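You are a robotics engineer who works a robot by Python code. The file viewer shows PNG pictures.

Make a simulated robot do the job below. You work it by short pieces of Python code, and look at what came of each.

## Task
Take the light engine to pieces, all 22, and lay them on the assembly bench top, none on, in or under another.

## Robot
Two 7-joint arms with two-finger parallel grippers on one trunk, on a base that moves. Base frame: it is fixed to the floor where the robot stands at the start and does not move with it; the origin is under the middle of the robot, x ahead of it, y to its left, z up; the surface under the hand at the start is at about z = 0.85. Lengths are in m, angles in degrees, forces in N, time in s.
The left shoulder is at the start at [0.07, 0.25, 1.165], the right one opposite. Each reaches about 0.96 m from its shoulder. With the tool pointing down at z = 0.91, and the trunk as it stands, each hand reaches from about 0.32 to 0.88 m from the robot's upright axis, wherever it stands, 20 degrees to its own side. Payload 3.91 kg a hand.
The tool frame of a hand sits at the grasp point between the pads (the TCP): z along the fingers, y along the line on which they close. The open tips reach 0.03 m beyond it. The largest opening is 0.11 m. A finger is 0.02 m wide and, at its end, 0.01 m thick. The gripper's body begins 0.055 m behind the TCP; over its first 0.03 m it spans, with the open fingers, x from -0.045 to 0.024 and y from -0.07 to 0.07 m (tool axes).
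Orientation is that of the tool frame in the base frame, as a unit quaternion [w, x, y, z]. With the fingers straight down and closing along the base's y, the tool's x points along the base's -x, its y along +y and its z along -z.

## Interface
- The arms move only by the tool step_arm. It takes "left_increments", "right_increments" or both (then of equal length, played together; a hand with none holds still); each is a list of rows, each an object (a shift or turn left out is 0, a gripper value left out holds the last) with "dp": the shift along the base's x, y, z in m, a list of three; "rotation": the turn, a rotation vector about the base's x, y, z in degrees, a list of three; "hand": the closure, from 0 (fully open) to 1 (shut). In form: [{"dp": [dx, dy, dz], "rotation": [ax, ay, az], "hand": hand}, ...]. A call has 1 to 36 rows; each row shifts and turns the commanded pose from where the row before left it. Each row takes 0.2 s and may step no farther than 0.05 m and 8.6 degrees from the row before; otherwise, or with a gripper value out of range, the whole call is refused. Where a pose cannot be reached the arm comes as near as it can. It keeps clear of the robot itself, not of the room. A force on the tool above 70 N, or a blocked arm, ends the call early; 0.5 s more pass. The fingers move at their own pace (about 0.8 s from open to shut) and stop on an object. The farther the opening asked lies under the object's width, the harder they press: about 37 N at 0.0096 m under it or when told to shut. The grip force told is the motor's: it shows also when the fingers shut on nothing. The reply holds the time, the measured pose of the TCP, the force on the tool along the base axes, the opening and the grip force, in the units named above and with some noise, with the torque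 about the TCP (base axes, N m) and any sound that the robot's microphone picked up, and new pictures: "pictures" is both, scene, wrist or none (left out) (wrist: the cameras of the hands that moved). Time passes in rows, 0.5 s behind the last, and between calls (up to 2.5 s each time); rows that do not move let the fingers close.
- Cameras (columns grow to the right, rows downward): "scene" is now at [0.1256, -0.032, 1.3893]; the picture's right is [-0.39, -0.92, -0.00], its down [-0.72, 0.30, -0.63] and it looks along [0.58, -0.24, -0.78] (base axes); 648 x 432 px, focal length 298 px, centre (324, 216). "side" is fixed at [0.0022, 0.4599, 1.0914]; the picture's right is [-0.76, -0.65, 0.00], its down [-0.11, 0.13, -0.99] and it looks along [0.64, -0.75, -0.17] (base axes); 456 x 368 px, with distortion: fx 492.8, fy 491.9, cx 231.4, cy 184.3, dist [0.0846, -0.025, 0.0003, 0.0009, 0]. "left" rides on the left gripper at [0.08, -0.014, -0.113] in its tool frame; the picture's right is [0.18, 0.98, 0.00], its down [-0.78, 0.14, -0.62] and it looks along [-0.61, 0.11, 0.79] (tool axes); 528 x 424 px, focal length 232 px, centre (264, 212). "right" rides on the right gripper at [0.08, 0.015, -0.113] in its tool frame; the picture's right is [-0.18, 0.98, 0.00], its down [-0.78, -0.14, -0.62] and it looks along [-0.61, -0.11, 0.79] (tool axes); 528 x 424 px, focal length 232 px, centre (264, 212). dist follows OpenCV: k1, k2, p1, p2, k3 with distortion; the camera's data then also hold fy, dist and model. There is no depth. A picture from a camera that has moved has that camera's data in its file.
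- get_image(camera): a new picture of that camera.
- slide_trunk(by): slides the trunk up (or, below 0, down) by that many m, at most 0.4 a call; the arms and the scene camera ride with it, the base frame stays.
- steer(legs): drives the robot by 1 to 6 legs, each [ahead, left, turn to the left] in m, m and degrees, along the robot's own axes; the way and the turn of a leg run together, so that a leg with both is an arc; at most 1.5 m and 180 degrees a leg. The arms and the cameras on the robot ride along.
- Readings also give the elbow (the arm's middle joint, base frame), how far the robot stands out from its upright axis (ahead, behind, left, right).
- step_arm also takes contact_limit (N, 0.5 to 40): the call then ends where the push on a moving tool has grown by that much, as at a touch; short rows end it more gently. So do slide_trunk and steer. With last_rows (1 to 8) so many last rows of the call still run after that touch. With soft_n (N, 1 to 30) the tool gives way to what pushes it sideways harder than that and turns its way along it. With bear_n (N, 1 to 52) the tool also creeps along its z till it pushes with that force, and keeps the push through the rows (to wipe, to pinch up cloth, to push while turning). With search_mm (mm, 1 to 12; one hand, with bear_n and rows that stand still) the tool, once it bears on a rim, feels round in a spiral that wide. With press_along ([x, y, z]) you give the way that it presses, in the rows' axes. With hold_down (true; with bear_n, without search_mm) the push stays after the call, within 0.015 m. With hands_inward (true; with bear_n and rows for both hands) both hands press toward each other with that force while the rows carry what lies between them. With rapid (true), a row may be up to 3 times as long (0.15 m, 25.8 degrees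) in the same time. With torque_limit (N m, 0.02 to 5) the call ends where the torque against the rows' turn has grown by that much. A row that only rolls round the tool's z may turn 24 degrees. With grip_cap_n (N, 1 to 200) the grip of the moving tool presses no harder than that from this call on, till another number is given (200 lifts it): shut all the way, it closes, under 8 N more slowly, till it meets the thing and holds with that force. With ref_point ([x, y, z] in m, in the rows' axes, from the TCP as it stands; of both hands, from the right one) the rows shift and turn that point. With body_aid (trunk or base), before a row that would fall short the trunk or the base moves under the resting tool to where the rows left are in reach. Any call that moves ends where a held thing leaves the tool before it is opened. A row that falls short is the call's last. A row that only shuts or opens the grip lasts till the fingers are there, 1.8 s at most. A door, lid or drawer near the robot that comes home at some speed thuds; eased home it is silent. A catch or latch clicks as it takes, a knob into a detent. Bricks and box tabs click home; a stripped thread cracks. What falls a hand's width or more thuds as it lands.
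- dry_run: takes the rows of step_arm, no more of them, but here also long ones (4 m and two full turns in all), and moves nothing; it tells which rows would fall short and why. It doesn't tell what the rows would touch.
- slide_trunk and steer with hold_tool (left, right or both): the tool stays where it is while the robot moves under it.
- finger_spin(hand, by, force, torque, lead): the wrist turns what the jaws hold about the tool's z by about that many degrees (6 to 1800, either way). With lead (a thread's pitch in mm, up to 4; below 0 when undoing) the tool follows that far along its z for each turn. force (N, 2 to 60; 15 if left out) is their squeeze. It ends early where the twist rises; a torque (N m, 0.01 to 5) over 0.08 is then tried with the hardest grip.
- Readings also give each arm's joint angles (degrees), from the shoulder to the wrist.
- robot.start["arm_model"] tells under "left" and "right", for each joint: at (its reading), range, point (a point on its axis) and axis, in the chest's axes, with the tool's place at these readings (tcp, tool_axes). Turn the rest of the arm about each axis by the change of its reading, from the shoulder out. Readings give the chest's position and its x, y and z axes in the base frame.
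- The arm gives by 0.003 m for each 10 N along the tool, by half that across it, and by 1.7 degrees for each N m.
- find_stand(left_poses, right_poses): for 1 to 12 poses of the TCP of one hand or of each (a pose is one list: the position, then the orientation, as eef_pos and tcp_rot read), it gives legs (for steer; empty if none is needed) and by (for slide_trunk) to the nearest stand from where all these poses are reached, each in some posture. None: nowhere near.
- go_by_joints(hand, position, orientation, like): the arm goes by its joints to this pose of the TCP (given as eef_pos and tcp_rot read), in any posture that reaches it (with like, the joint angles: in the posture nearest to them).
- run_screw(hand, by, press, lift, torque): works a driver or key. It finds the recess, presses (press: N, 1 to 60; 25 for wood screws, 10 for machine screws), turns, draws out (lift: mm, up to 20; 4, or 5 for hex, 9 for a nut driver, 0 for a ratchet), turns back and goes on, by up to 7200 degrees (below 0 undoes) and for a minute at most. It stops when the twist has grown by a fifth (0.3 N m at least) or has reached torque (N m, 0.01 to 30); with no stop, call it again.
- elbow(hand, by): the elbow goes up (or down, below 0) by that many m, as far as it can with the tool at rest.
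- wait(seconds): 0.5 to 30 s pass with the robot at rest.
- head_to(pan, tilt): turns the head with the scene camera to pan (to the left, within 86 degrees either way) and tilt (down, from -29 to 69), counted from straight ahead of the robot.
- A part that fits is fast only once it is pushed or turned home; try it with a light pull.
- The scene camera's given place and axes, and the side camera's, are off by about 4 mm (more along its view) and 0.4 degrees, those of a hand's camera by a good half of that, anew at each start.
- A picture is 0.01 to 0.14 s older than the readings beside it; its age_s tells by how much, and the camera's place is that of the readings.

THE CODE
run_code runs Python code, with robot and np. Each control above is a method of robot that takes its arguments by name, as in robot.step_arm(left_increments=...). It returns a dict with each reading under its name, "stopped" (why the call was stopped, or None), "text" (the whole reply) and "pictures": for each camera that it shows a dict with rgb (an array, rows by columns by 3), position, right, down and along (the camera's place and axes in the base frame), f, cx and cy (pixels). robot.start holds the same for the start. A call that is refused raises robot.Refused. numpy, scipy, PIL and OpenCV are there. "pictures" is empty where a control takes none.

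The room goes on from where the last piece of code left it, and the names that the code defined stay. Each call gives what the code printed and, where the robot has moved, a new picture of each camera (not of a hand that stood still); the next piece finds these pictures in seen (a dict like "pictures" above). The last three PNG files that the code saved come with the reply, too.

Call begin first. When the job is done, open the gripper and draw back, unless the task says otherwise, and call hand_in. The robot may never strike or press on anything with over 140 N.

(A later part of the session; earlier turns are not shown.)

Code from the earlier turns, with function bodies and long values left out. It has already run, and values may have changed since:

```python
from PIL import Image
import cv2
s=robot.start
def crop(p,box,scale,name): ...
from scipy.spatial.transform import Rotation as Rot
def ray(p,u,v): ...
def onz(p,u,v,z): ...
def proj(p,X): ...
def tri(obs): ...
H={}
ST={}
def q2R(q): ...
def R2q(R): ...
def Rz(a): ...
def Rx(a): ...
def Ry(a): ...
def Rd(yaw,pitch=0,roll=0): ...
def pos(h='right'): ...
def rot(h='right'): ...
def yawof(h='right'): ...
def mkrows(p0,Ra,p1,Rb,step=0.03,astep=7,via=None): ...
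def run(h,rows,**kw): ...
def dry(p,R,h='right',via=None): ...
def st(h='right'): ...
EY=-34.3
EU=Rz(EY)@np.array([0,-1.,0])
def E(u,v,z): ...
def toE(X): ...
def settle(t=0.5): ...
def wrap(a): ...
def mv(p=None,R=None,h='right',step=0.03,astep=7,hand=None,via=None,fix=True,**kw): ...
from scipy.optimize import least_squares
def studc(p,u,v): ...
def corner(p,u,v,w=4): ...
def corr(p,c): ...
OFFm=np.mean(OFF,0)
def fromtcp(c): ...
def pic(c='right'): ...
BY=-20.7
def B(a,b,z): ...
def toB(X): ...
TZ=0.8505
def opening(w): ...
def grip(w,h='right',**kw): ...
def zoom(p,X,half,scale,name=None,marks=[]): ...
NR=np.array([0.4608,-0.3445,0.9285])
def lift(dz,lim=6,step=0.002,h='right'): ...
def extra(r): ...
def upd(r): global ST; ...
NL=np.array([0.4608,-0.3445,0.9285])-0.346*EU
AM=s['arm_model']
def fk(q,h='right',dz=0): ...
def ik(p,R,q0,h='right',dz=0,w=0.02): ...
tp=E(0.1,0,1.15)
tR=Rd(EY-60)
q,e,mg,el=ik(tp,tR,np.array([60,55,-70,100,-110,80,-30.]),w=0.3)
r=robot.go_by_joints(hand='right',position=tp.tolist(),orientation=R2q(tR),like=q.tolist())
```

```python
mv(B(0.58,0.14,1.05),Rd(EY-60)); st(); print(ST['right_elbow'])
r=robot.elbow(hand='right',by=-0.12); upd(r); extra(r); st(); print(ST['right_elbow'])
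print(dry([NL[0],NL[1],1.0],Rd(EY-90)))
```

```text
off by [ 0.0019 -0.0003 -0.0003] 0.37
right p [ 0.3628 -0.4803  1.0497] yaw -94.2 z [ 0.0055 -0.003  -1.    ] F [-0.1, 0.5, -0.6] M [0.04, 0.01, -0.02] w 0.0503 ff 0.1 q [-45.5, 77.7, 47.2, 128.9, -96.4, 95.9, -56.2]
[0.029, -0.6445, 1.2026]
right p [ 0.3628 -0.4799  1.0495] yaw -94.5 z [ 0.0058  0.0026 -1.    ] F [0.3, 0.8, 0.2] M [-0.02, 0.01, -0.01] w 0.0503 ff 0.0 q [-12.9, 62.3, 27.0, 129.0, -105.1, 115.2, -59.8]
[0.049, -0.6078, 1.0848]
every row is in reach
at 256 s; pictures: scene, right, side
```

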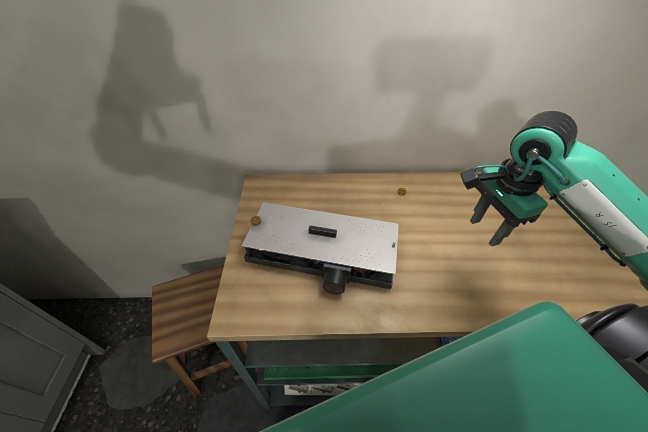

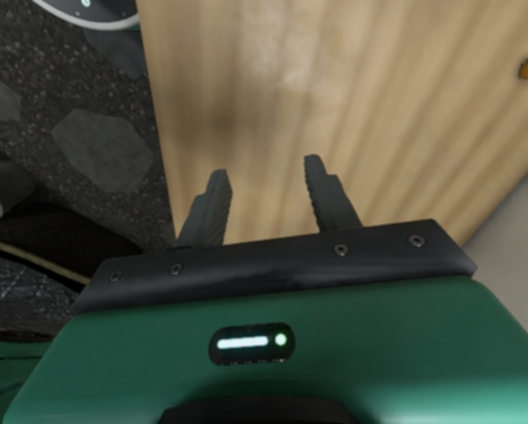

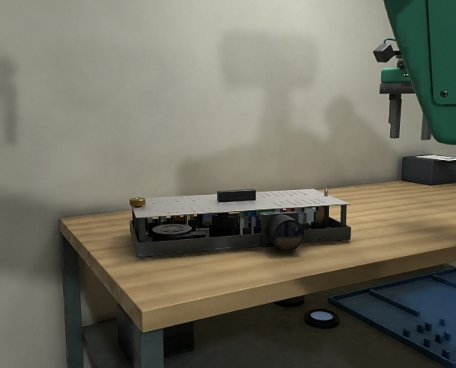

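```python
mv([NL[0],NL[1],1.02],Rd(EY-90)); st(); print(ST['right_elbow'])
obs=[]; ims=[]
for y in(0,-90,-180):
    mv([NL[0],NL[1],0.98],Rd(EY+y)); st()
    p=pic(); uv=studc(p,*proj(p,NL)); obs.append((p,*uv)); print(onz(p,*uv,NL[2])); ims.append(zoom(p,NL,40,5,None,[onz(p,*uv,NL[2])]))
print(tri(obs)); Image.fromarray(np.hstack(ims)).save('a.png')
```

```text
off by [0.0014 0.0017 0.    ] 0.36
right p [ 0.6572 -0.057   1.02  ] yaw -124.1 z [ 0.0001 -0.0045 -1.    ] F [-0.6, 0.1, 0.6] M [0.03, 0.0, 0.01] w 0.0503 ff 0.1 q [72.5, 18.2, -71.5, 80.1, -109.2, 99.4, 1.7]
[0.4417, -0.3562, 1.1595]
  off by [-0.0017 -0.0007  0.0003] 0.18
right p [ 0.6541 -0.0594  0.9803] yaw -34.4 z [ 0.0019 -0.0006 -1.    ] F [-0.1, 0.1, 1.0] M [0.0, -0.02, -0.01] w 0.0503 ff 0.1 q [74.7, 19.8, -80.9, 79.8, -105.1, 90.8, -87.0]
[ 0.6554 -0.0556  0.9285]
right p [ 0.6557 -0.0587  0.9804] yaw -124.1 z [-0.0009  0.0018 -1.    ] F [0.8, -0.4, -0.6] M [-0.03, 0.02, 0.0] w 0.0503 ff 0.1 q [69.9, 18.5, -73.4, 79.2, -110.8, 95.5, 1.0]
[ 0.6546 -0.0559  0.9285]
  off by [-0.0006  0.0017  0.0003] 0.41
right p [ 0.6552 -0.057   0.9803] yaw 145.9 z [-0.0057  0.0018 -1.    ] F [0.4, -0.7, -0.2] M [0.0, -0.03, 0.0] w 0.0503 ff 0.2 q [63.0, 15.7, -62.1, 79.0, -119.8, 102.7, 87.4]
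[ 0.6548 -0.0532  0.9285]
(array([ 0.6552, -0.0547,  0.9308]), [[0.8, 0.4], [-0.5, -0.3], [1.0, -0.2]])
at 279 s; pictures: scene, right, side, a.png
```

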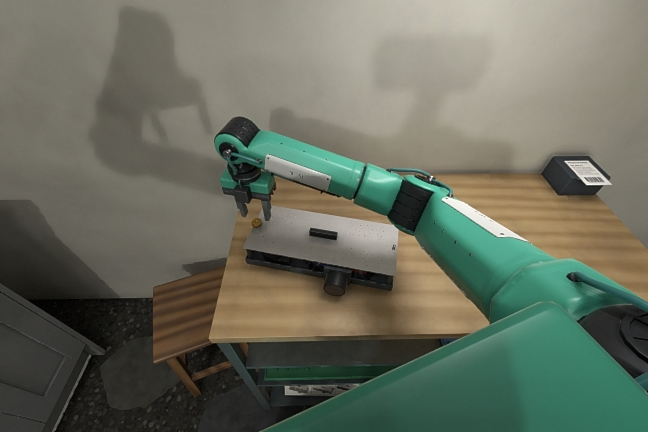

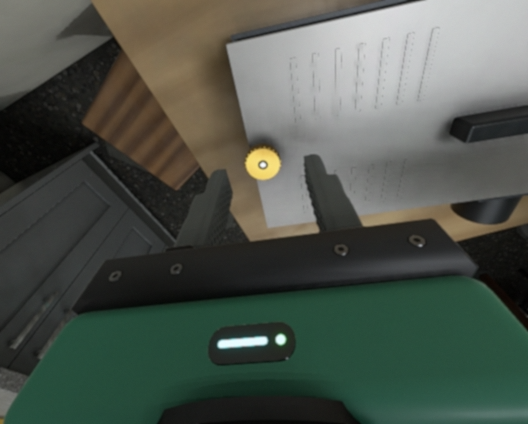

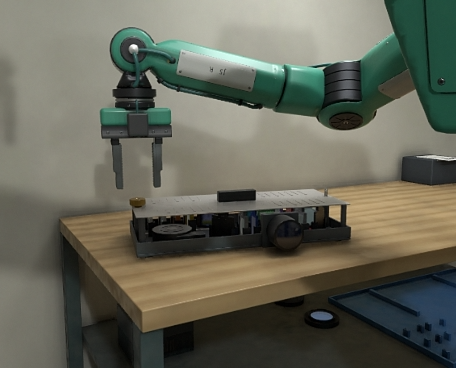

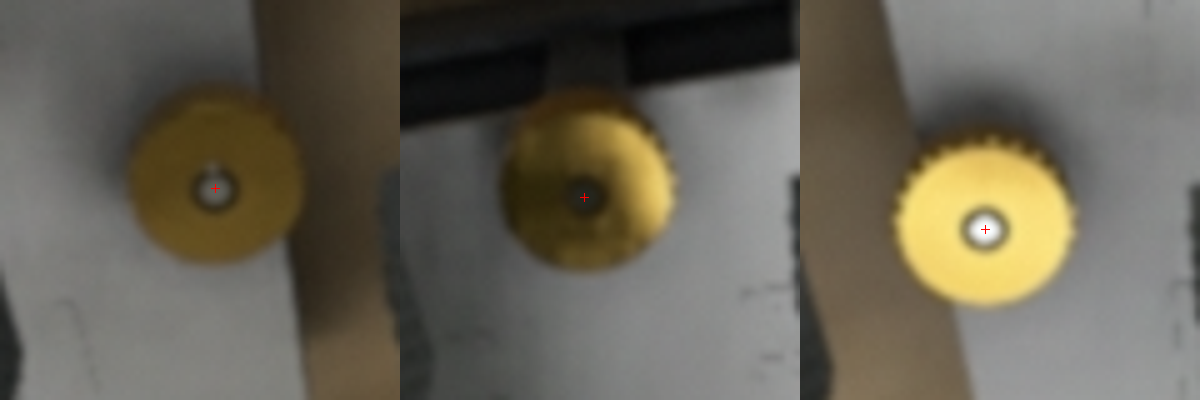

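```python
NL=np.array([0.6551,-0.0547,0.9295])
mv([NL[0],NL[1],0.965],Rd(EY-90)); 
mv([NL[0],NL[1],0.9482],Rd(EY-90),step=0.004,contact_limit=5); st()
p=pic(); print(onz(p,*studc(p,*proj(p,NL)),NL[2])); zoom(p,NL,80,5,'a.png')
r=robot.finger_spin(hand='right',by=-1080,force=15,lead=-1.0); upd(r); extra(r); st()
p=pic(); zoom(p,NL,80,5,'b.png')
q=pic('side'); zoom(q,NL,50,8,'c.png')
```

```text
off by [0.0001 0.0001 0.0014] 0.49
  off by [ 0.0001  0.0009 -0.0006] 0.23
right p [ 0.6552 -0.0538  0.9476] yaw -124.5 z [ 0.0008  0.0027 -1.    ] F [0.5, -0.1, 0.0] M [0.0, 0.01, 0.02] w 0.0503 ff 0.0 q [67.0, 17.6, -73.6, 77.6, -113.5, 93.3, 0.6]
[ 0.6553 -0.0553  0.9295]
  >> fingers rolled: -1050.0
  >> strokes: 7
right p [ 0.6559 -0.0557  0.9506] yaw 26.5 z [-0.0082  0.0001 -1.    ] F [0.6, -0.3, 1.1] M [-0.02, -0.01, -0.03] w 0.0392 ff 0.0 q [79.5, 18.8, -92.8, 77.1, -98.0, 81.9, -147.3]
at 361 s; pictures: scene, right, side, a.png, b.png, c.png
```

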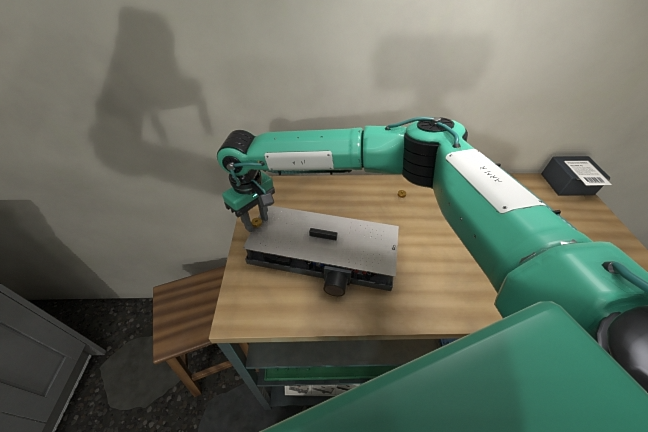

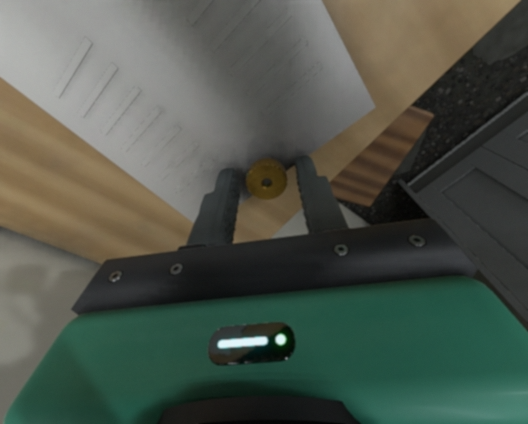

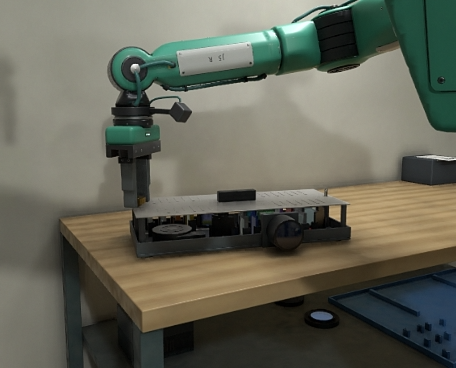

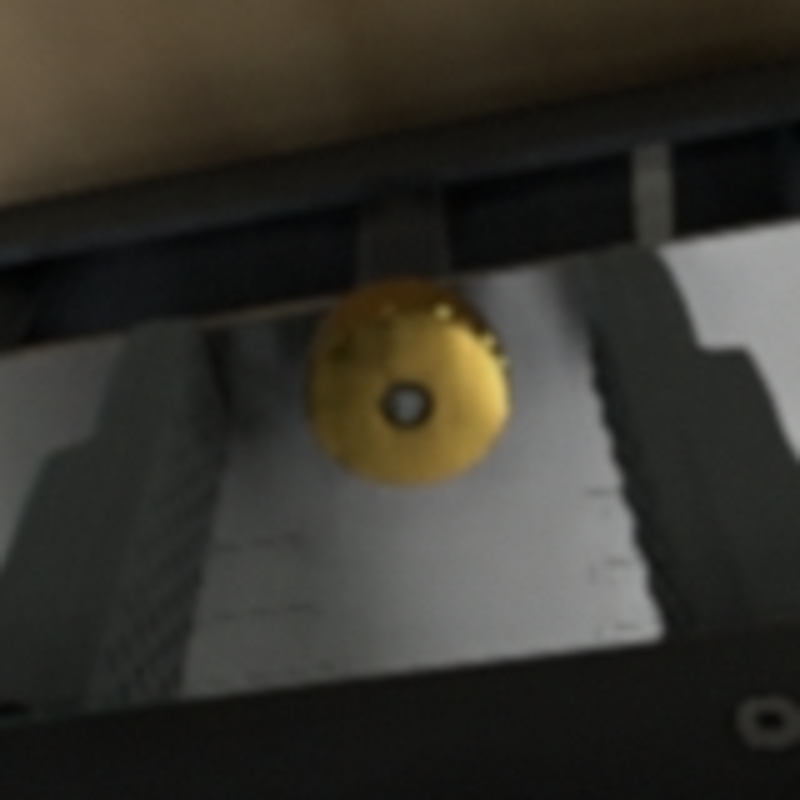

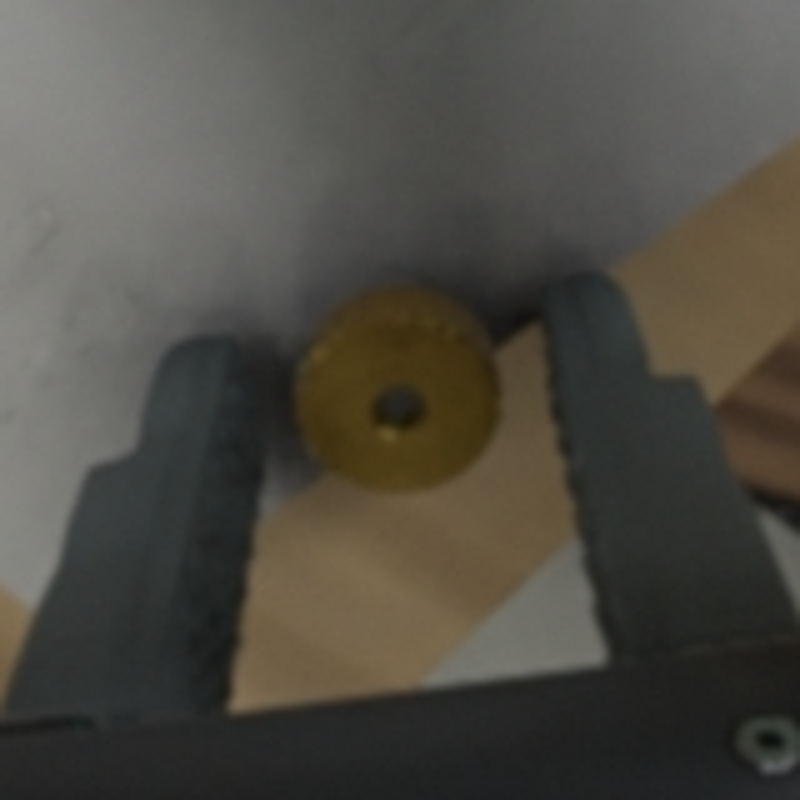

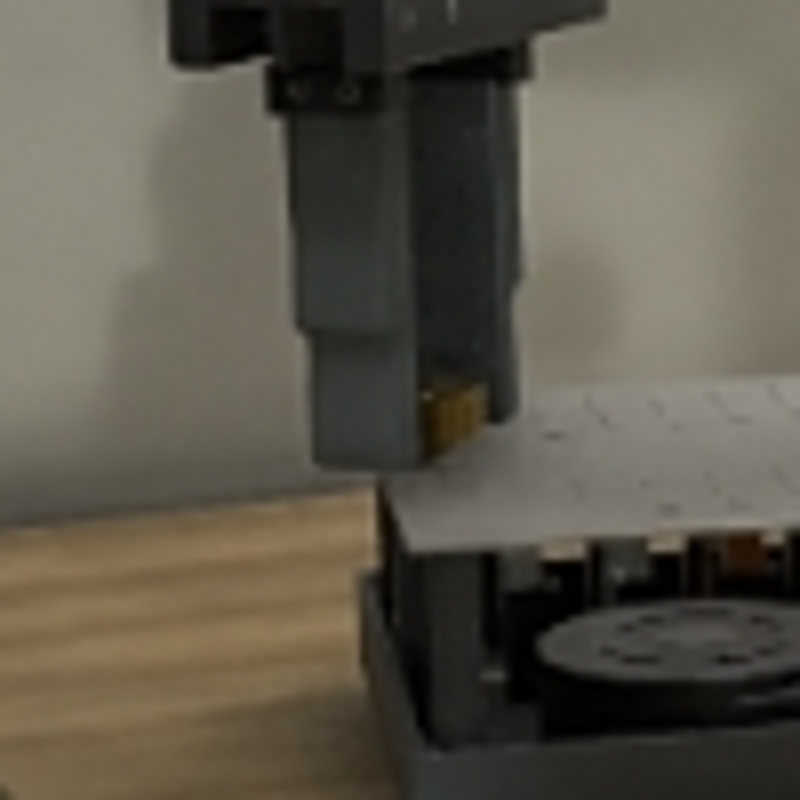

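```python
mv([NL[0],NL[1],0.9505],Rd(EY-90),step=0.004); st()
r=robot.finger_spin(hand='right',by=-1080,force=15,lead=-1.0); upd(r); extra(r); st()
p=pic(); zoom(p,NL,80,5,'b.png')
q=pic('side'); zoom(q,NL,50,8,'c.png')
```

```text
right p [ 0.6545 -0.0543  0.9499] yaw -124.3 z [ 0.0027 -0.0008 -1.    ] F [0.8, 0.1, -1.3] M [0.02, 0.01, 0.0] w 0.0392 ff 0.1 q [74.6, 18.9, -85.6, 77.7, -104.3, 86.2, 3.1]
STOPPED: it has come off its thread and is still held
  >> fingers rolled: -510.0
  >> strokes: 4
  >> stopped: it has come off its thread and is still held
right p [ 0.6549 -0.056   0.9569] yaw 25.9 z [-0.0082  0.0002 -1.    ] F [0.1, -0.6, -0.5] M [-0.03, 0.01, -0.02] w 0.0254 ff 13.4 q [80.3, 19.1, -93.4, 77.8, -97.5, 81.7, -146.4]
at 401 s; pictures: scene, right, side, b.png, c.png
```

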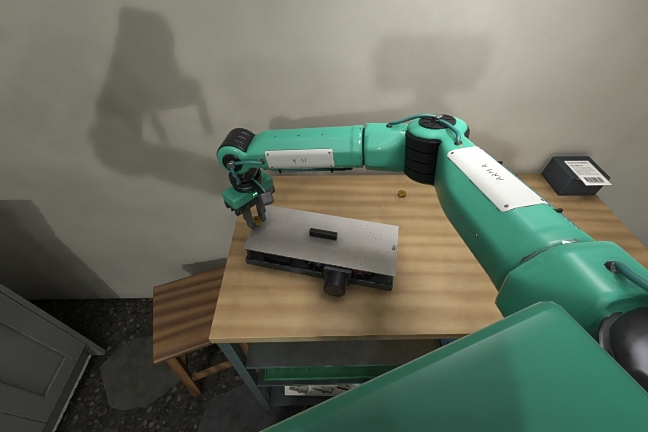

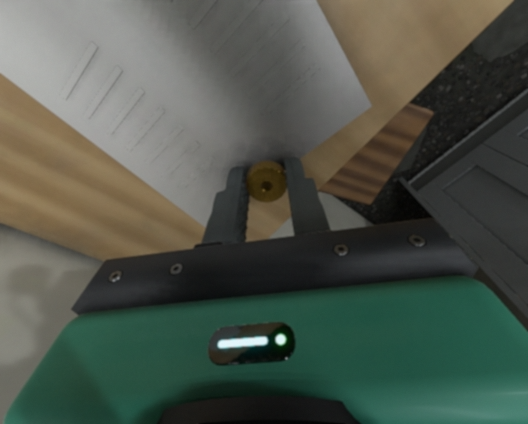

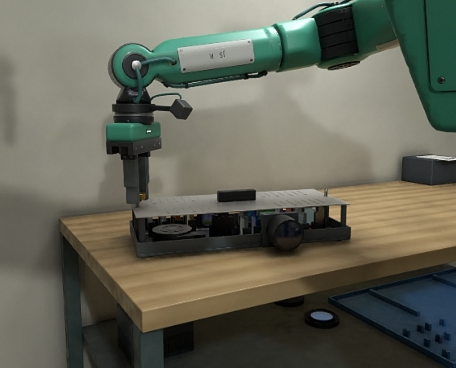

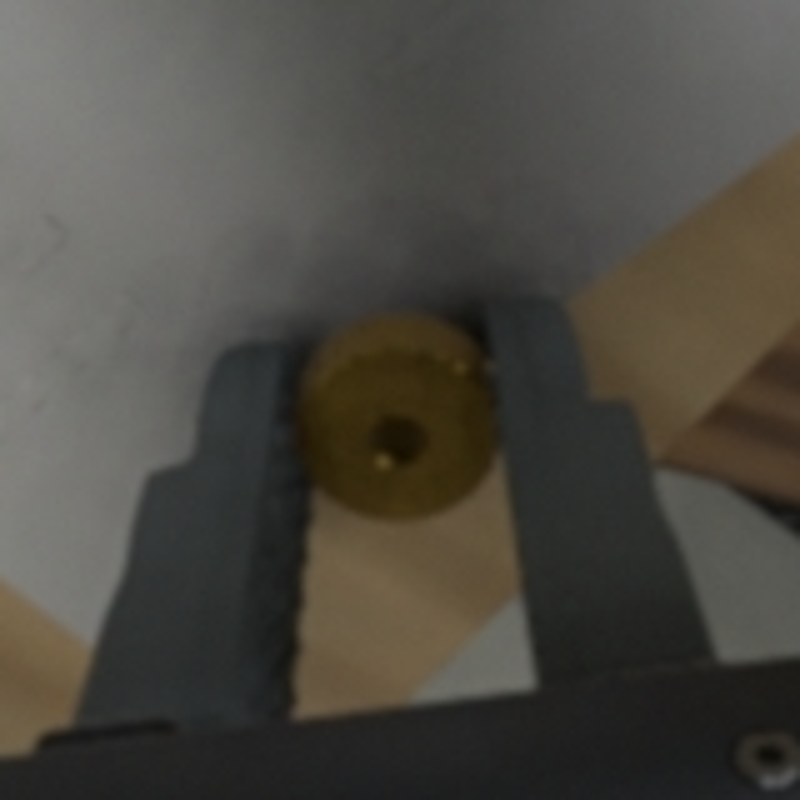

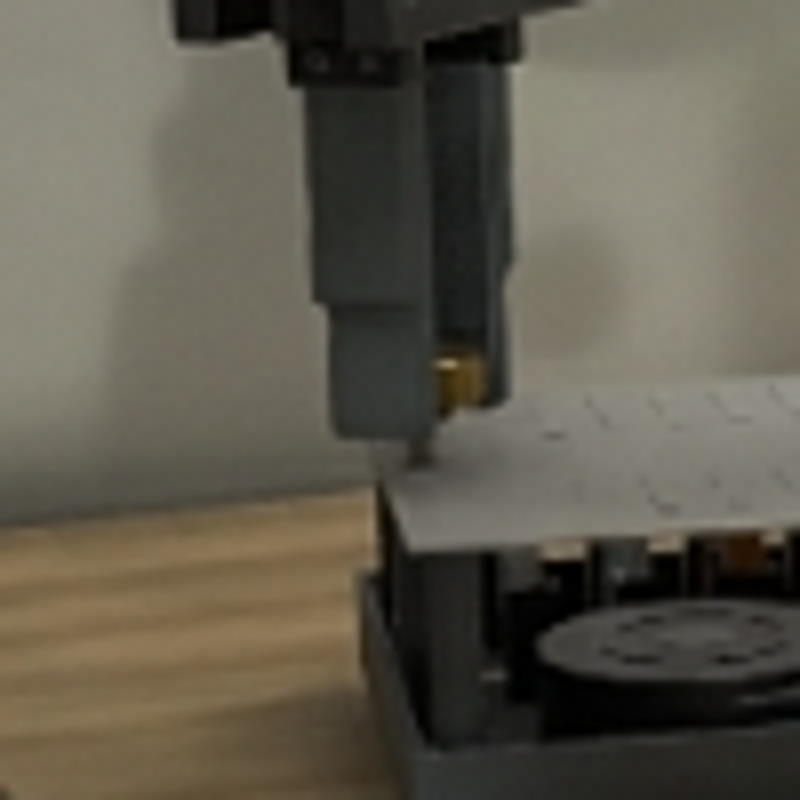

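```python
lift(0.02); st()
mv(pos()+[0,0,0.035]); 
mv(B(0.44,0.44,1.01),Rd(BY)); st()
mv(B(0.44,0.44,TZ+0.03+0.010),Rd(BY)); st()
sp=lift(-0.014,lim=2.5,step=0.001); st()
if sp:
    grip(0.05); mv(pos()+[0,0,0.13])
    EO=np.r_[(NL+NR)[:2]/2,0]; d=(NR-NL); d[2]=0; EU=d/np.linalg.norm(d); EY=np.degrees(np.arctan2(EU[0],-EU[1])); EV=Rz(EY)@[1.,0,0]; print(EO,EY,np.linalg.norm(d))
    mv(E(0,0,0.99),Rd(EY-90)); st()
    p=pic(); mk=[E(a,b,0.9305) for a in(-0.03,0.03) for b in(-0.006,0.006)]
    zoom(p,E(0,0,0.93),80,5,'a.png',mk)
```

```text
right p [ 0.6558 -0.0552  0.9741] yaw 25.9 z [-0.0063  0.0006 -1.    ] F [-0.9, -0.3, -0.3] M [0.02, -0.01, 0.01] w 0.0246 ff 35.2 q [81.7, 19.4, -92.7, 78.6, -96.4, 83.2, -146.1]
  off by [ 0.0016 -0.0025 -0.0015] 0.0
  off by [-0.0014  0.0002 -0.0023] 0.39
right p [ 0.6897 -0.4549  1.0077] yaw -21.1 z [ 0.  0. -1.] F [0.6, -0.8, -0.7] M [0.0, 0.03, 0.0] w 0.0246 ff 35.5 q [80.6, 51.5, -87.7, 69.7, -93.8, 83.0, -140.7]
  off by [-0.0014 -0.0017 -0.0013] 0.14
right p [ 0.6897 -0.4568  0.8892] yaw -20.6 z [-0.002   0.0004 -1.    ] F [0.8, 0.0, -1.3] M [-0.04, -0.02, 0.0] w 0.0246 ff 35.7 q [72.5, 47.2, -91.4, 61.8, -93.9, 71.8, -144.1]
STOPPED: stopped in row 14 (right hand): the force on the tool changed by as much as was asked; the commanded pose now 
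right p [ 0.6918 -0.455   0.8798] yaw -20.6 z [-0.002   0.0004 -1.    ] F [-0.1, 0.3, 1.3] M [-0.04, 0.0, 0.0] w 0.0246 ff 35.7 q [71.7, 46.5, -91.4, 60.8, -94.0, 71.0, -144.3]
[ 0.5579 -0.1996  0.    ] -33.840366125902264 0.34890762387772495
  off by [ 0.0012 -0.0008 -0.0023] 0.33
right p [ 0.5591 -0.2004  0.9877] yaw -123.6 z [-0.0026 -0.0037 -1.    ] F [-1.4, 0.1, -0.2] M [0.0, 0.01, -0.02] w 0.0498 ff 0.2 q [76.8, 44.2, -88.9, 105.3, -101.4, 85.0, 5.2]
at 435 s; pictures: scene, right, side, a.png
```

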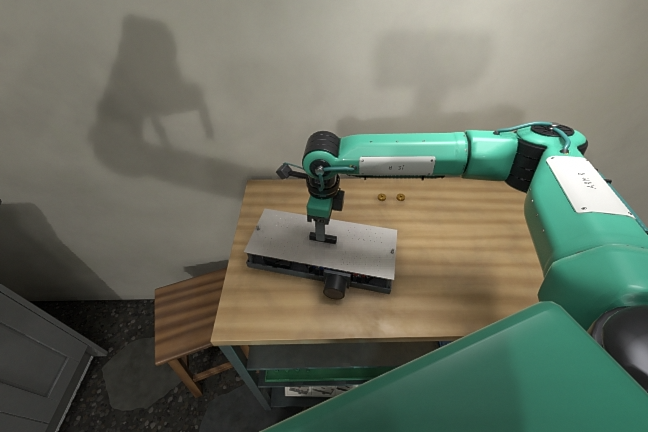

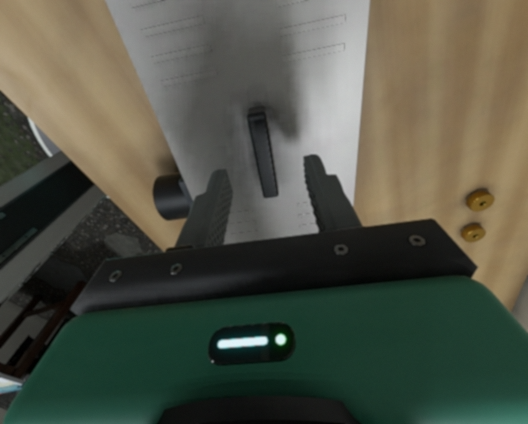

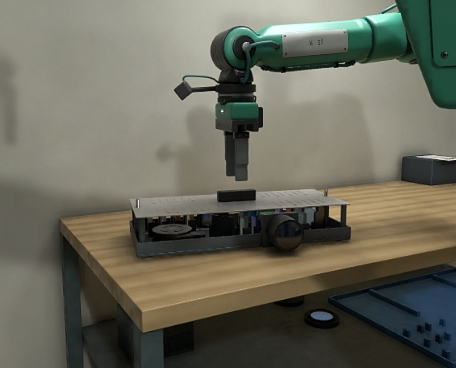

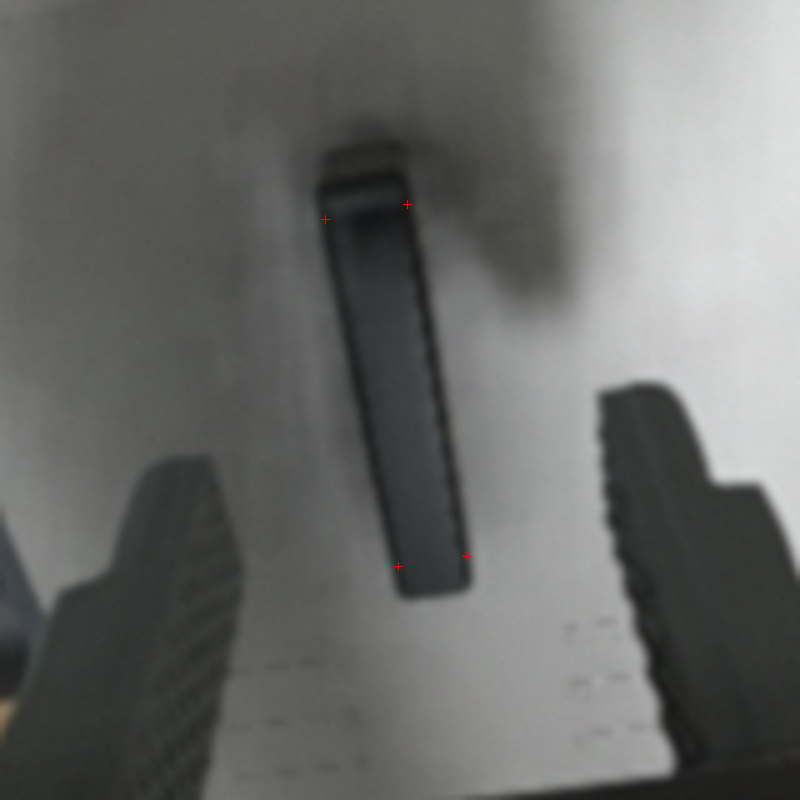

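```python
for uv in [(405,156),(482,200),(361,152),(379,165),(403,157)]: print(toB(onz(H[0],*uv,TZ)))
def mv(p=None,R=None,h='right',step=0.03,astep=7,hand=None,via=None,fix=2,dbg=False,**kw):
    p=pos(h) if p is None else np.array(p,float)
    R=rot(h) if R is None else R
    rows=mkrows(pos(h),rot(h),p,R,step,astep,via)
    if hand is not None: rows[0]['hand']=hand
    r=run(h,rows,**kw); stopped=r['stopped']
    settle(1.0)
    for it in range(int(fix)):
        e=pos(h)-p; ea=np.linalg.norm(Rot.from_matrix(rot(h)@R.T).as_rotvec(degrees=True))
        if dbg: print('   e',e*1000,round(ea,2),ST['chest position'])
        if stopped or np.linalg.norm(e)>0.008 or (np.linalg.norm(e)<0.0009 and ea<0.6): break
        rows=mkrows(pos(h),rot(h),p,R)
        for w in rows: w['dp']=[0.6*x for x in w['dp']]; w['rotation']=[0.6*x for x in w['rotation']]
        run(h,rows); settle(0.8)
    e=pos(h)-p; ea=np.linalg.norm(Rot.from_matrix(rot(h)@R.T).as_rotvec(degrees=True))
    if dbg or (not stopped and (np.linalg.norm(e)>0.0012 or ea>0.8)): print('  off by',e*1000,round(ea,2))
    return stopped
mv(E(0,0,0.965),Rd(EY-90),hand=opening(0.035),dbg=True)
mv(E(0,0,0.9485),Rd(EY-90),step=0.004,contact_limit=5,dbg=True); st()
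grip(0); st(); settle(1.5); print(ST['right_mean force'])
lift(0.006,lim=10,step=0.001); st(); print(ST['right_mean force'])
lift(0.02,lim=6,step=0.001); st(); settle(1.5); print(ST['right_mean force'])
q=pic('side'); crop(q,(110,140,370,280),5,'b.png')
```

```text
[1.1118 0.414  0.8505]
[1.1055 0.0857 0.8505]
[0.9943 0.5316 0.8505]
[0.9855 0.4199 0.8505]
[1.1    0.4128 0.8505]
   e [ 0.85 -0.1   0.5 ] 0.23 [0.0051, 0.0007, 1.2852]
   e [ 0.55  0.2  -0.1 ] 0.31 [0.0051, 0.0007, 1.2852]
  off by [ 0.55  0.2  -0.1 ] 0.31
   e [-1.95  0.4   0.3 ] 0.39 [0.0051, 0.0007, 1.2852]
   e [-0.65  0.6   0.1 ] 0.33 [0.0051, 0.0007, 1.2852]
  off by [-0.65  0.6   0.1 ] 0.33
right p [ 0.5573 -0.199   0.9486] yaw -123.6 z [ 0.0045  0.0001 -1.    ] F [-0.8, 0.0, -0.2] M [0.03, -0.02, 0.02] w 0.0347 ff 0.0 q [73.4, 43.5, -90.3, 103.9, -105.0, 81.5, 5.1]
right p [ 0.557  -0.1991  0.9488] yaw -123.6 z [ 0.0027 -0.0008 -1.    ] F [-0.5, 0.3, -0.6] M [0.02, 0.06, 0.02] w 0.0136 ff 37.0 q [73.4, 43.6, -90.3, 103.9, -104.9, 81.6, 5.1]
[-0.48, 0.23, -0.08]
right p [ 0.5571 -0.1993  0.9529] yaw -123.6 z [ 0.0027 -0.0008 -1.    ] F [-0.6, -0.2, -3.2] M [-0.01, -0.05, -0.03] w 0.0136 ff 35.9 q [73.8, 43.7, -90.0, 104.2, -104.7, 82.0, 5.2]
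[-0.11, -0.04, -2.97]
right p [ 0.5569 -0.1984  0.9752] yaw -123.6 z [ 0.0027 -0.0008 -1.    ] F [-0.4, -0.4, -2.3] M [0.01, 0.02, 0.0] w 0.0136 ff 37.0 q [75.3, 44.0, -88.9, 105.4, -103.1, 83.9, 5.6]
[-0.09, 0.11, -3.19]
at 453 s; pictures: scene, right, side, b.png
```

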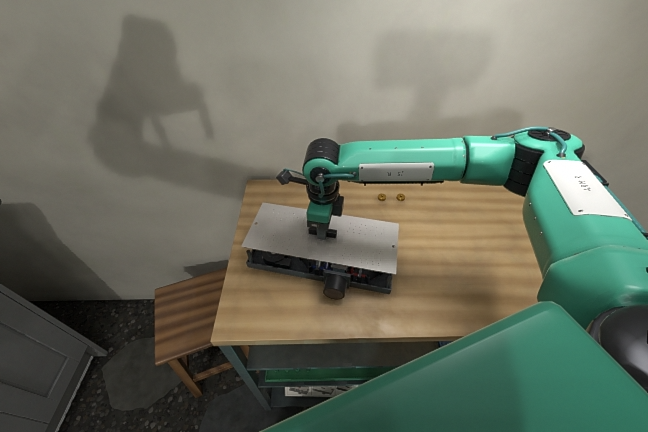

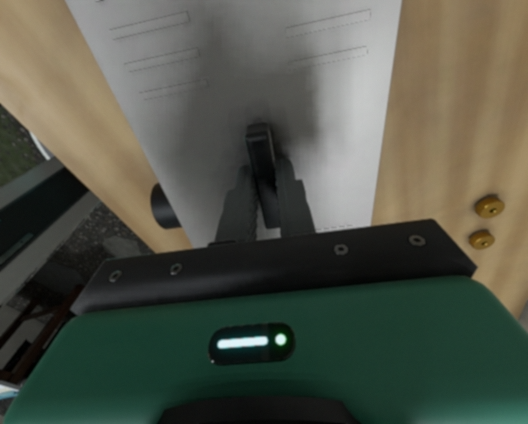

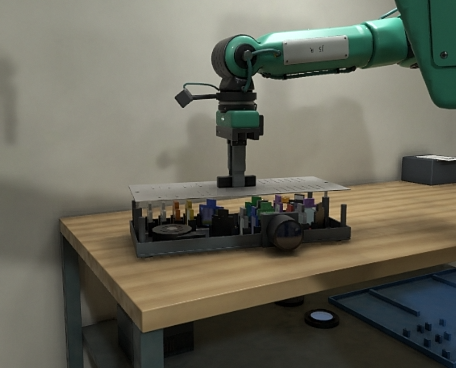

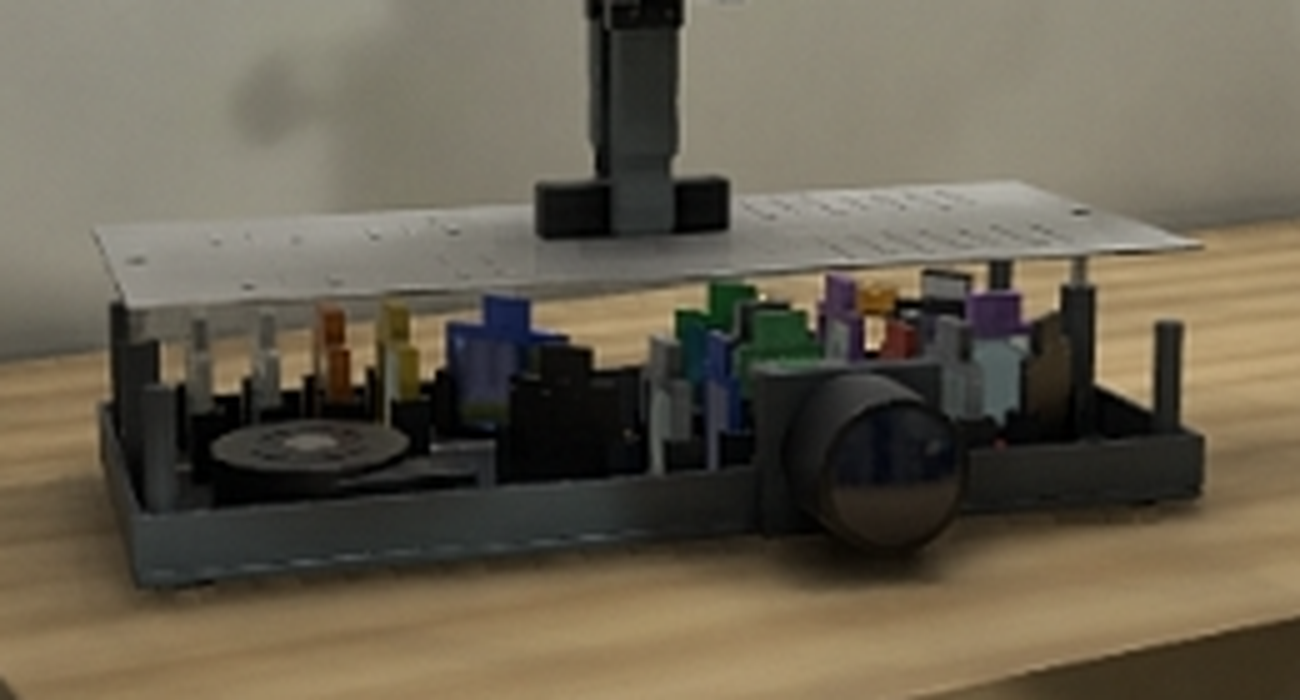

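```python
mv(pos()+[0,0,0.045],step=0.01)
mv(B(0.62,0.24,1.02),Rd(EY-90),step=0.02); st()
print(dry(B(1.0,0.21,1.0),Rd(BY-180)))
mv(B(0.8,0.22,1.0),Rd(BY-180),step=0.02,astep=5); st()
mv(B(1.0,0.21,0.95),Rd(BY-180),step=0.02); st()
r=robot.head_to(pan=-45,tilt=45); upd(r)
```

```text
off by [-1.1522  1.1093 -0.6   ] 0.11
right p [ 0.4392 -0.5517  1.0194] yaw -123.9 z [ 0.  0. -1.] F [-0.2, -0.6, -3.4] M [-0.03, -0.01, 0.0] w 0.0136 ff 36.9 q [73.3, 90.5, -84.6, 109.3, -93.7, 79.1, -36.9]
every row is in reach
  off by [ 0.6822  1.7197 -0.1   ] 0.12
right p [ 0.3587 -0.7124  0.9999] yaw 159.3 z [ 0.002  -0.0004 -1.    ] F [-0.6, -0.9, -3.7] M [0.01, -0.02, 0.02] w 0.0136 ff 36.9 q [69.9, 102.5, -87.7, 95.1, -87.2, 72.2, 13.0]
right p [ 0.2783 -0.8969  0.9503] yaw 159.3 z [-0.0036  0.0027 -1.    ] F [-0.1, 0.0, -3.3] M [0.02, -0.01, 0.0] w 0.0136 ff 36.7 q [64.2, 96.5, -97.3, 57.9, -68.3, 64.4, -23.2]
at 482 s; pictures: scene, right, side
```

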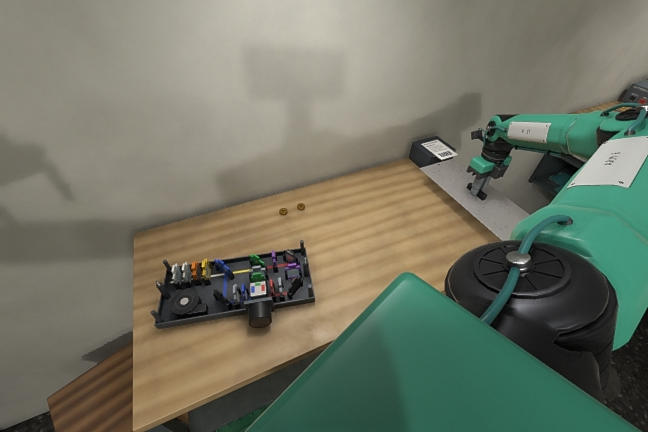

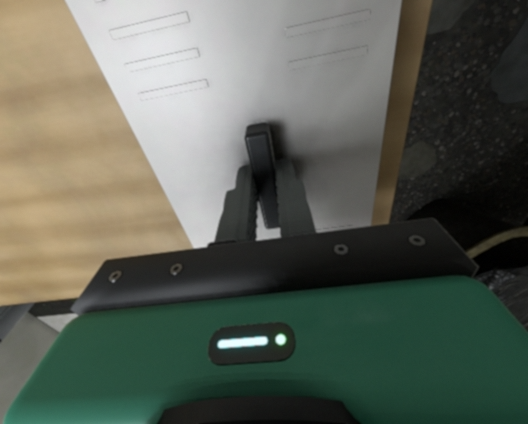

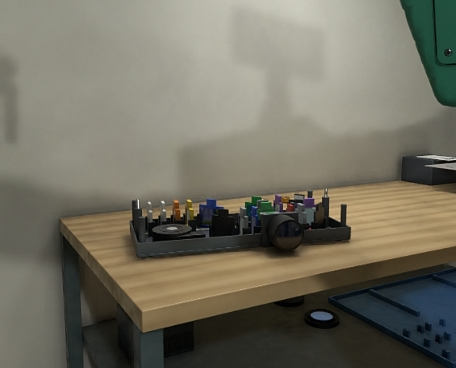

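```python
sc=pic('scene'); p=pic()
crop(sc,(390,120,540,240),6,'a.png'); crop(H[0],(345,115,425,180),10,'b.png')
print([toB(onz(p,*uv,TZ)) for uv in [(0,305),(70,299),(432,0),(391,220)]])
print([toB(onz(p,*uv,0.9165)) for uv in [(65,0),(193,245),(402,0),(372,224)]])
```

```text
[array([0.5006, 0.0038, 0.8505]), array([ 0.6315, -0.0009,  0.8505]), array([1.1271, 0.2841, 0.8505]), array([1.1304, 0.0843, 0.8505])]
[array([0.9219, 0.3164, 0.9165]), array([0.9208, 0.1487, 0.9165]), array([1.0776, 0.2883, 0.9165]), array([1.0786, 0.146 , 0.9165])]
at 482 s; pictures: a.png, b.png
```

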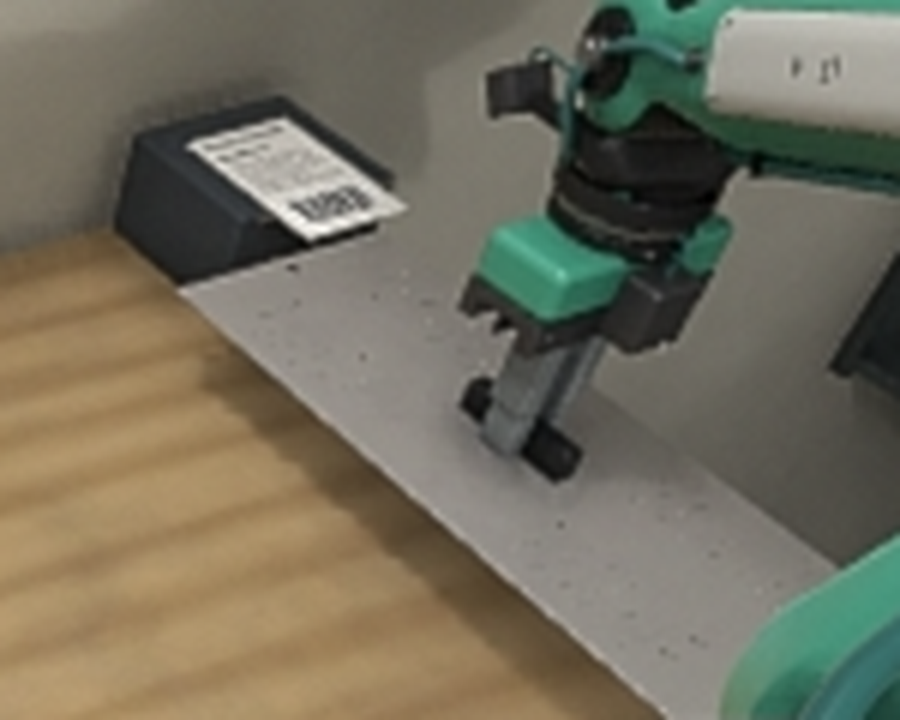

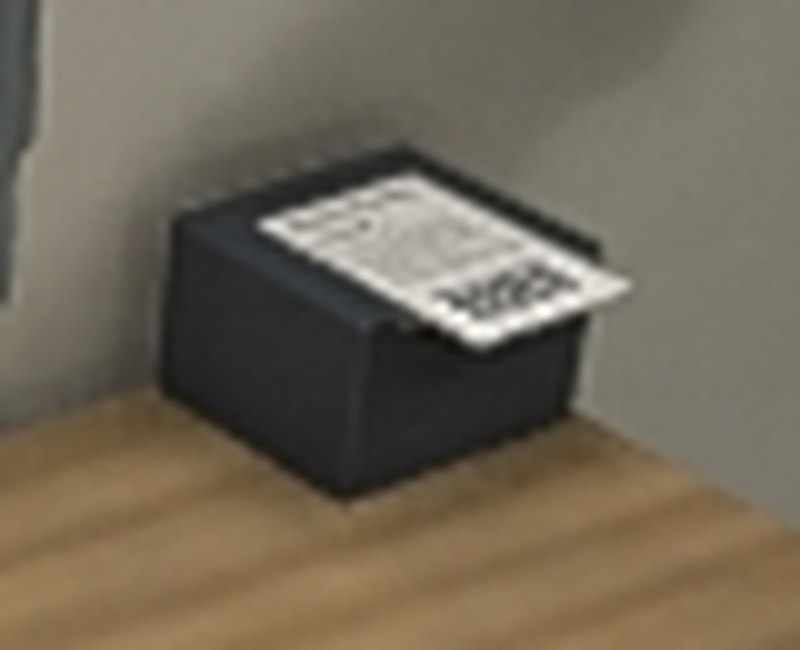

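```python
for a,b in [((392.5,149.5),(441.2,160)),((407.8,143),(457.5,154.2))]:
    X,e=tri([(H[0],*a),(sc,*b)]); print(toB(X),e)
X0_=onz(H[0],379,164.5,TZ)
for z in (0.90,0.91,0.92,0.93): print(z,proj(H[0],np.r_[X0_[:2],z]),toB(onz(H[0],392.5,149.5,z)),toB(onz(H[0],407.8,143,z)))
print(proj(sc,B(0.921,0.393,0.9165)),(390+180/6,120+290/6))
```

```text
[1.0062 0.3862 0.9207] [[0.2, -0.0], [-0.2, -0.0]]
[1.0795 0.3872 0.9239] [[-0.0, -0.0], [0.0, -0.0]]
0.9 [380.7113 152.1583] [1.0362 0.4136 0.9   ] [1.1188 0.4185 0.9   ]
0.91 [381.0679 149.5743] [1.0214 0.4005 0.91  ] [1.1023 0.4054 0.91  ]
0.92 [381.4289 146.9581] [1.0066 0.3875 0.92  ] [1.0859 0.3922 0.92  ]
0.93 [381.7945 144.3089] [0.9918 0.3744 0.93  ] [1.0695 0.3791 0.93  ]
[419.5079 165.8076] (420.0, 168.33333333333334)
at 482 s; pictures: none, as the robot has not moved
```

```python
mv(B(1.0,0.197,0.948),Rd(BY-180),step=0.004,contact_limit=3); st()
mv(B(1.0,0.199,0.897),Rd(BY-180),step=0.006,contact_limit=4); st()
sp=lift(-0.018,lim=4,step=0.001); st(); settle(1.5); print(ST['right_mean force'])
sc=pic('scene'); crop(sc,(390,120,540,240),6,'a.png')
```

```text
right p [ 0.2658 -0.892   0.9475] yaw 159.3 z [ 0.0039 -0.0007 -1.    ] F [-0.7, 0.8, -2.3] M [0.01, 0.03, 0.0] w 0.0136 ff 37.1 q [64.0, 98.7, -97.6, 61.0, -68.6, 63.1, -22.5]
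right p [ 0.2677 -0.8943  0.896 ] yaw 159.3 z [-0.0043 -0.0012 -1.    ] F [0.1, 0.4, -3.3] M [0.0, 0.01, -0.04] w 0.0136 ff 36.5 q [60.3, 93.8, -103.2, 56.1, -61.3, 56.8, -25.9]
STOPPED: stopped in row 17 (right hand): the force on the tool changed by as much as was asked; the commanded pose now 
right p [ 0.2674 -0.8937  0.8834] yaw 159.5 z [-0.0004 -0.002  -1.    ] F [0.7, 0.4, -1.8] M [-0.19, -0.27, -0.06] w 0.0136 ff 37.0 q [59.0, 92.5, -104.3, 54.9, -58.8, 55.2, -27.2]
[0.25, -0.17, -1.38]
at 498 s; pictures: scene, right, side, a.png
```

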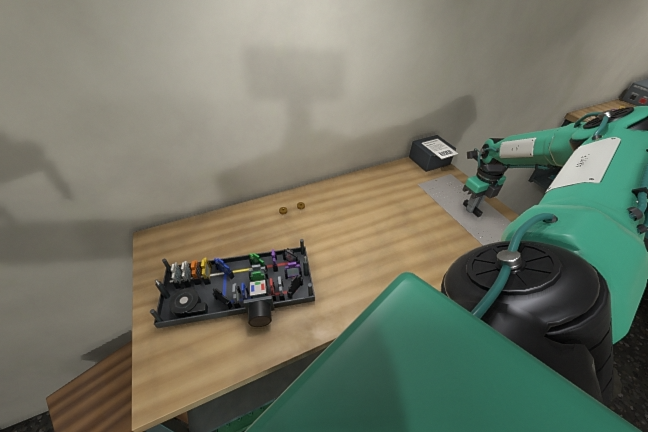

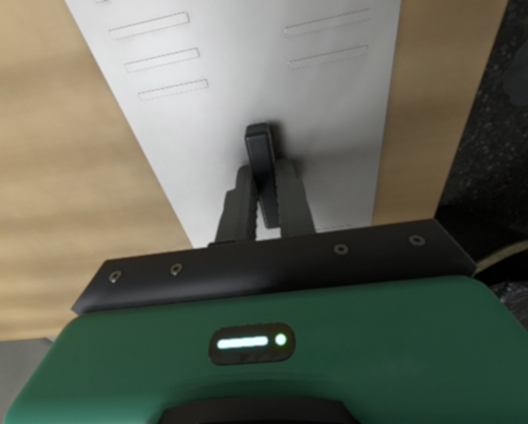

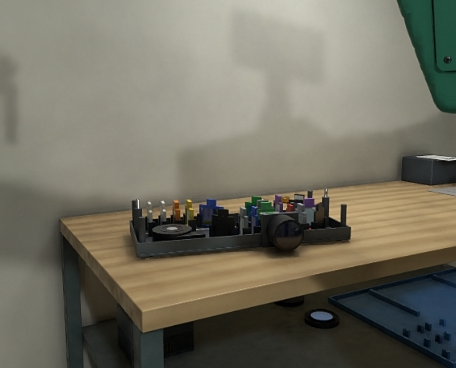

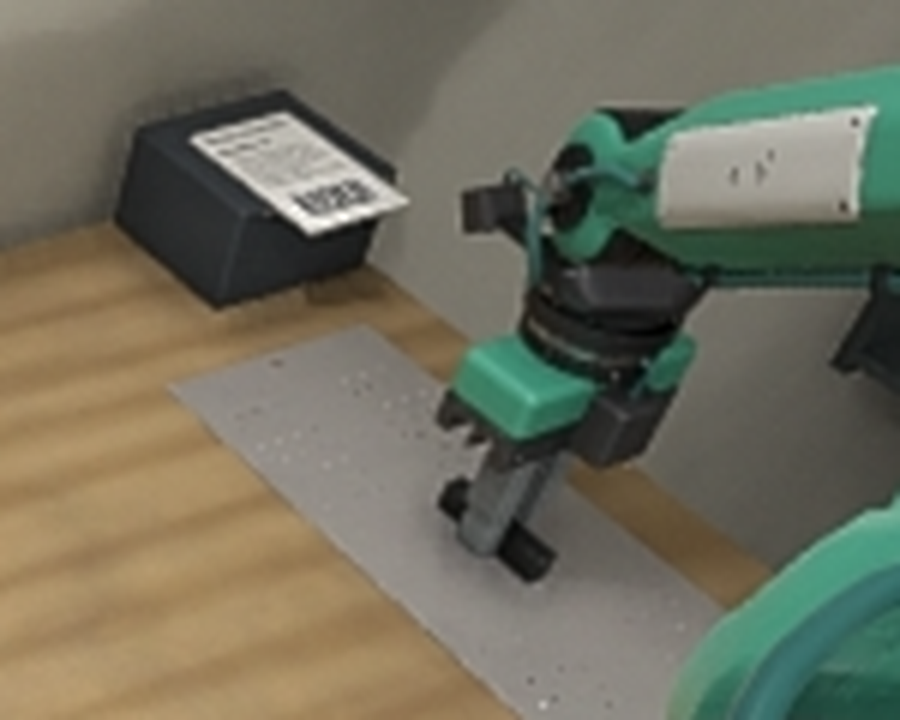

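```python
grip(0.04); mv(pos()+[0,0,0.12],fix=0)
p=pic(); Image.fromarray(p['rgb']).save('c.png')
mv(B(0.62,0.24,1.03),Rd(EY-90),hand=0,fix=0)
r=robot.head_to(pan=-25,tilt=50); upd(r)
def ortho(p,z,u0=-0.2,u1=0.2,v0=-0.14,v1=0.1,res=0.0003,grid=0.02,gain=1.0,gamma=0.7):
    us=np.arange(u0,u1,res); vs=np.arange(v1,v0,-res)
    U,Vv=np.meshgrid(us,vs); X=EO+U[...,None]*EU+Vv[...,None]*EV+[0,0,z]
    uv=proj(p,X).astype(np.float32)
    a=cv2.remap(p['rgb'],uv[...,0],uv[...,1],cv2.INTER_CUBIC)
    a=(255*np.clip(a/255.*gain,0,1)**gamma).astype(np.uint8)
    if grid:
        for u in np.arange(np.ceil(u0/grid)*grid,u1,grid):
            x=int(round((u-u0)/res)); cv2.line(a,(x,0),(x,8),(255,255,0),1); cv2.putText(a,'%d'%round(u*1000),(x-10,20),0,0.35,(255,255,0),1)
            for v in np.arange(np.ceil(v0/grid)*grid,v1,grid): cv2.circle(a,(x,int(round((v1-v)/res))),1,(255,255,0),-1)
        for v in np.arange(np.ceil(v0/grid)*grid,v1,grid):
            y=int(round((v1-v)/res)); cv2.putText(a,'%d'%round(v*1000),(2,y+4),0,0.35,(255,255,0),1)
    return a
def look(u,v,zc,yaw,pitch=0):
    # put the camera above (u,v) at height zc
    R=Rd(EY+yaw,pitch); t=E(u,v,zc)-R@OFFm; mv(t,R,fix=0); return pic()
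S={}
S['r']=look(0.08,0.0,1.085,0); st()
S['l']=look(-0.08,0.0,1.085,0); st()
Image.fromarray(ortho(S['r'],0.905,u0=-0.06,u1=0.22,res=0.00025)).save('a.png')
Image.fromarray(ortho(S['l'],0.905,u0=-0.22,u1=0.06,res=0.00025)).save('b.png')
```

```text
off by [-0.1522  0.6093  1.5   ] 0.33
right p [ 0.5709 -0.3229  0.9711] yaw -33.6 z [-0.0025 -0.0013 -1.    ] F [-0.4, -0.5, -0.2] M [0.01, 0.0, -0.01] w 0.1099 ff 0.1 q [69.1, 56.1, -80.4, 101.8, -102.9, 84.7, -101.0]
right p [ 0.6613 -0.189   0.9719] yaw -33.5 z [-0.0038  0.0012 -1.    ] F [0.1, 0.6, 0.3] M [-0.03, 0.04, 0.03] w 0.1099 ff 0.1 q [72.5, 33.5, -80.9, 83.2, -104.3, 87.6, -97.5]
at 514 s; pictures: scene, right, side, c.png, a.png, b.png
```

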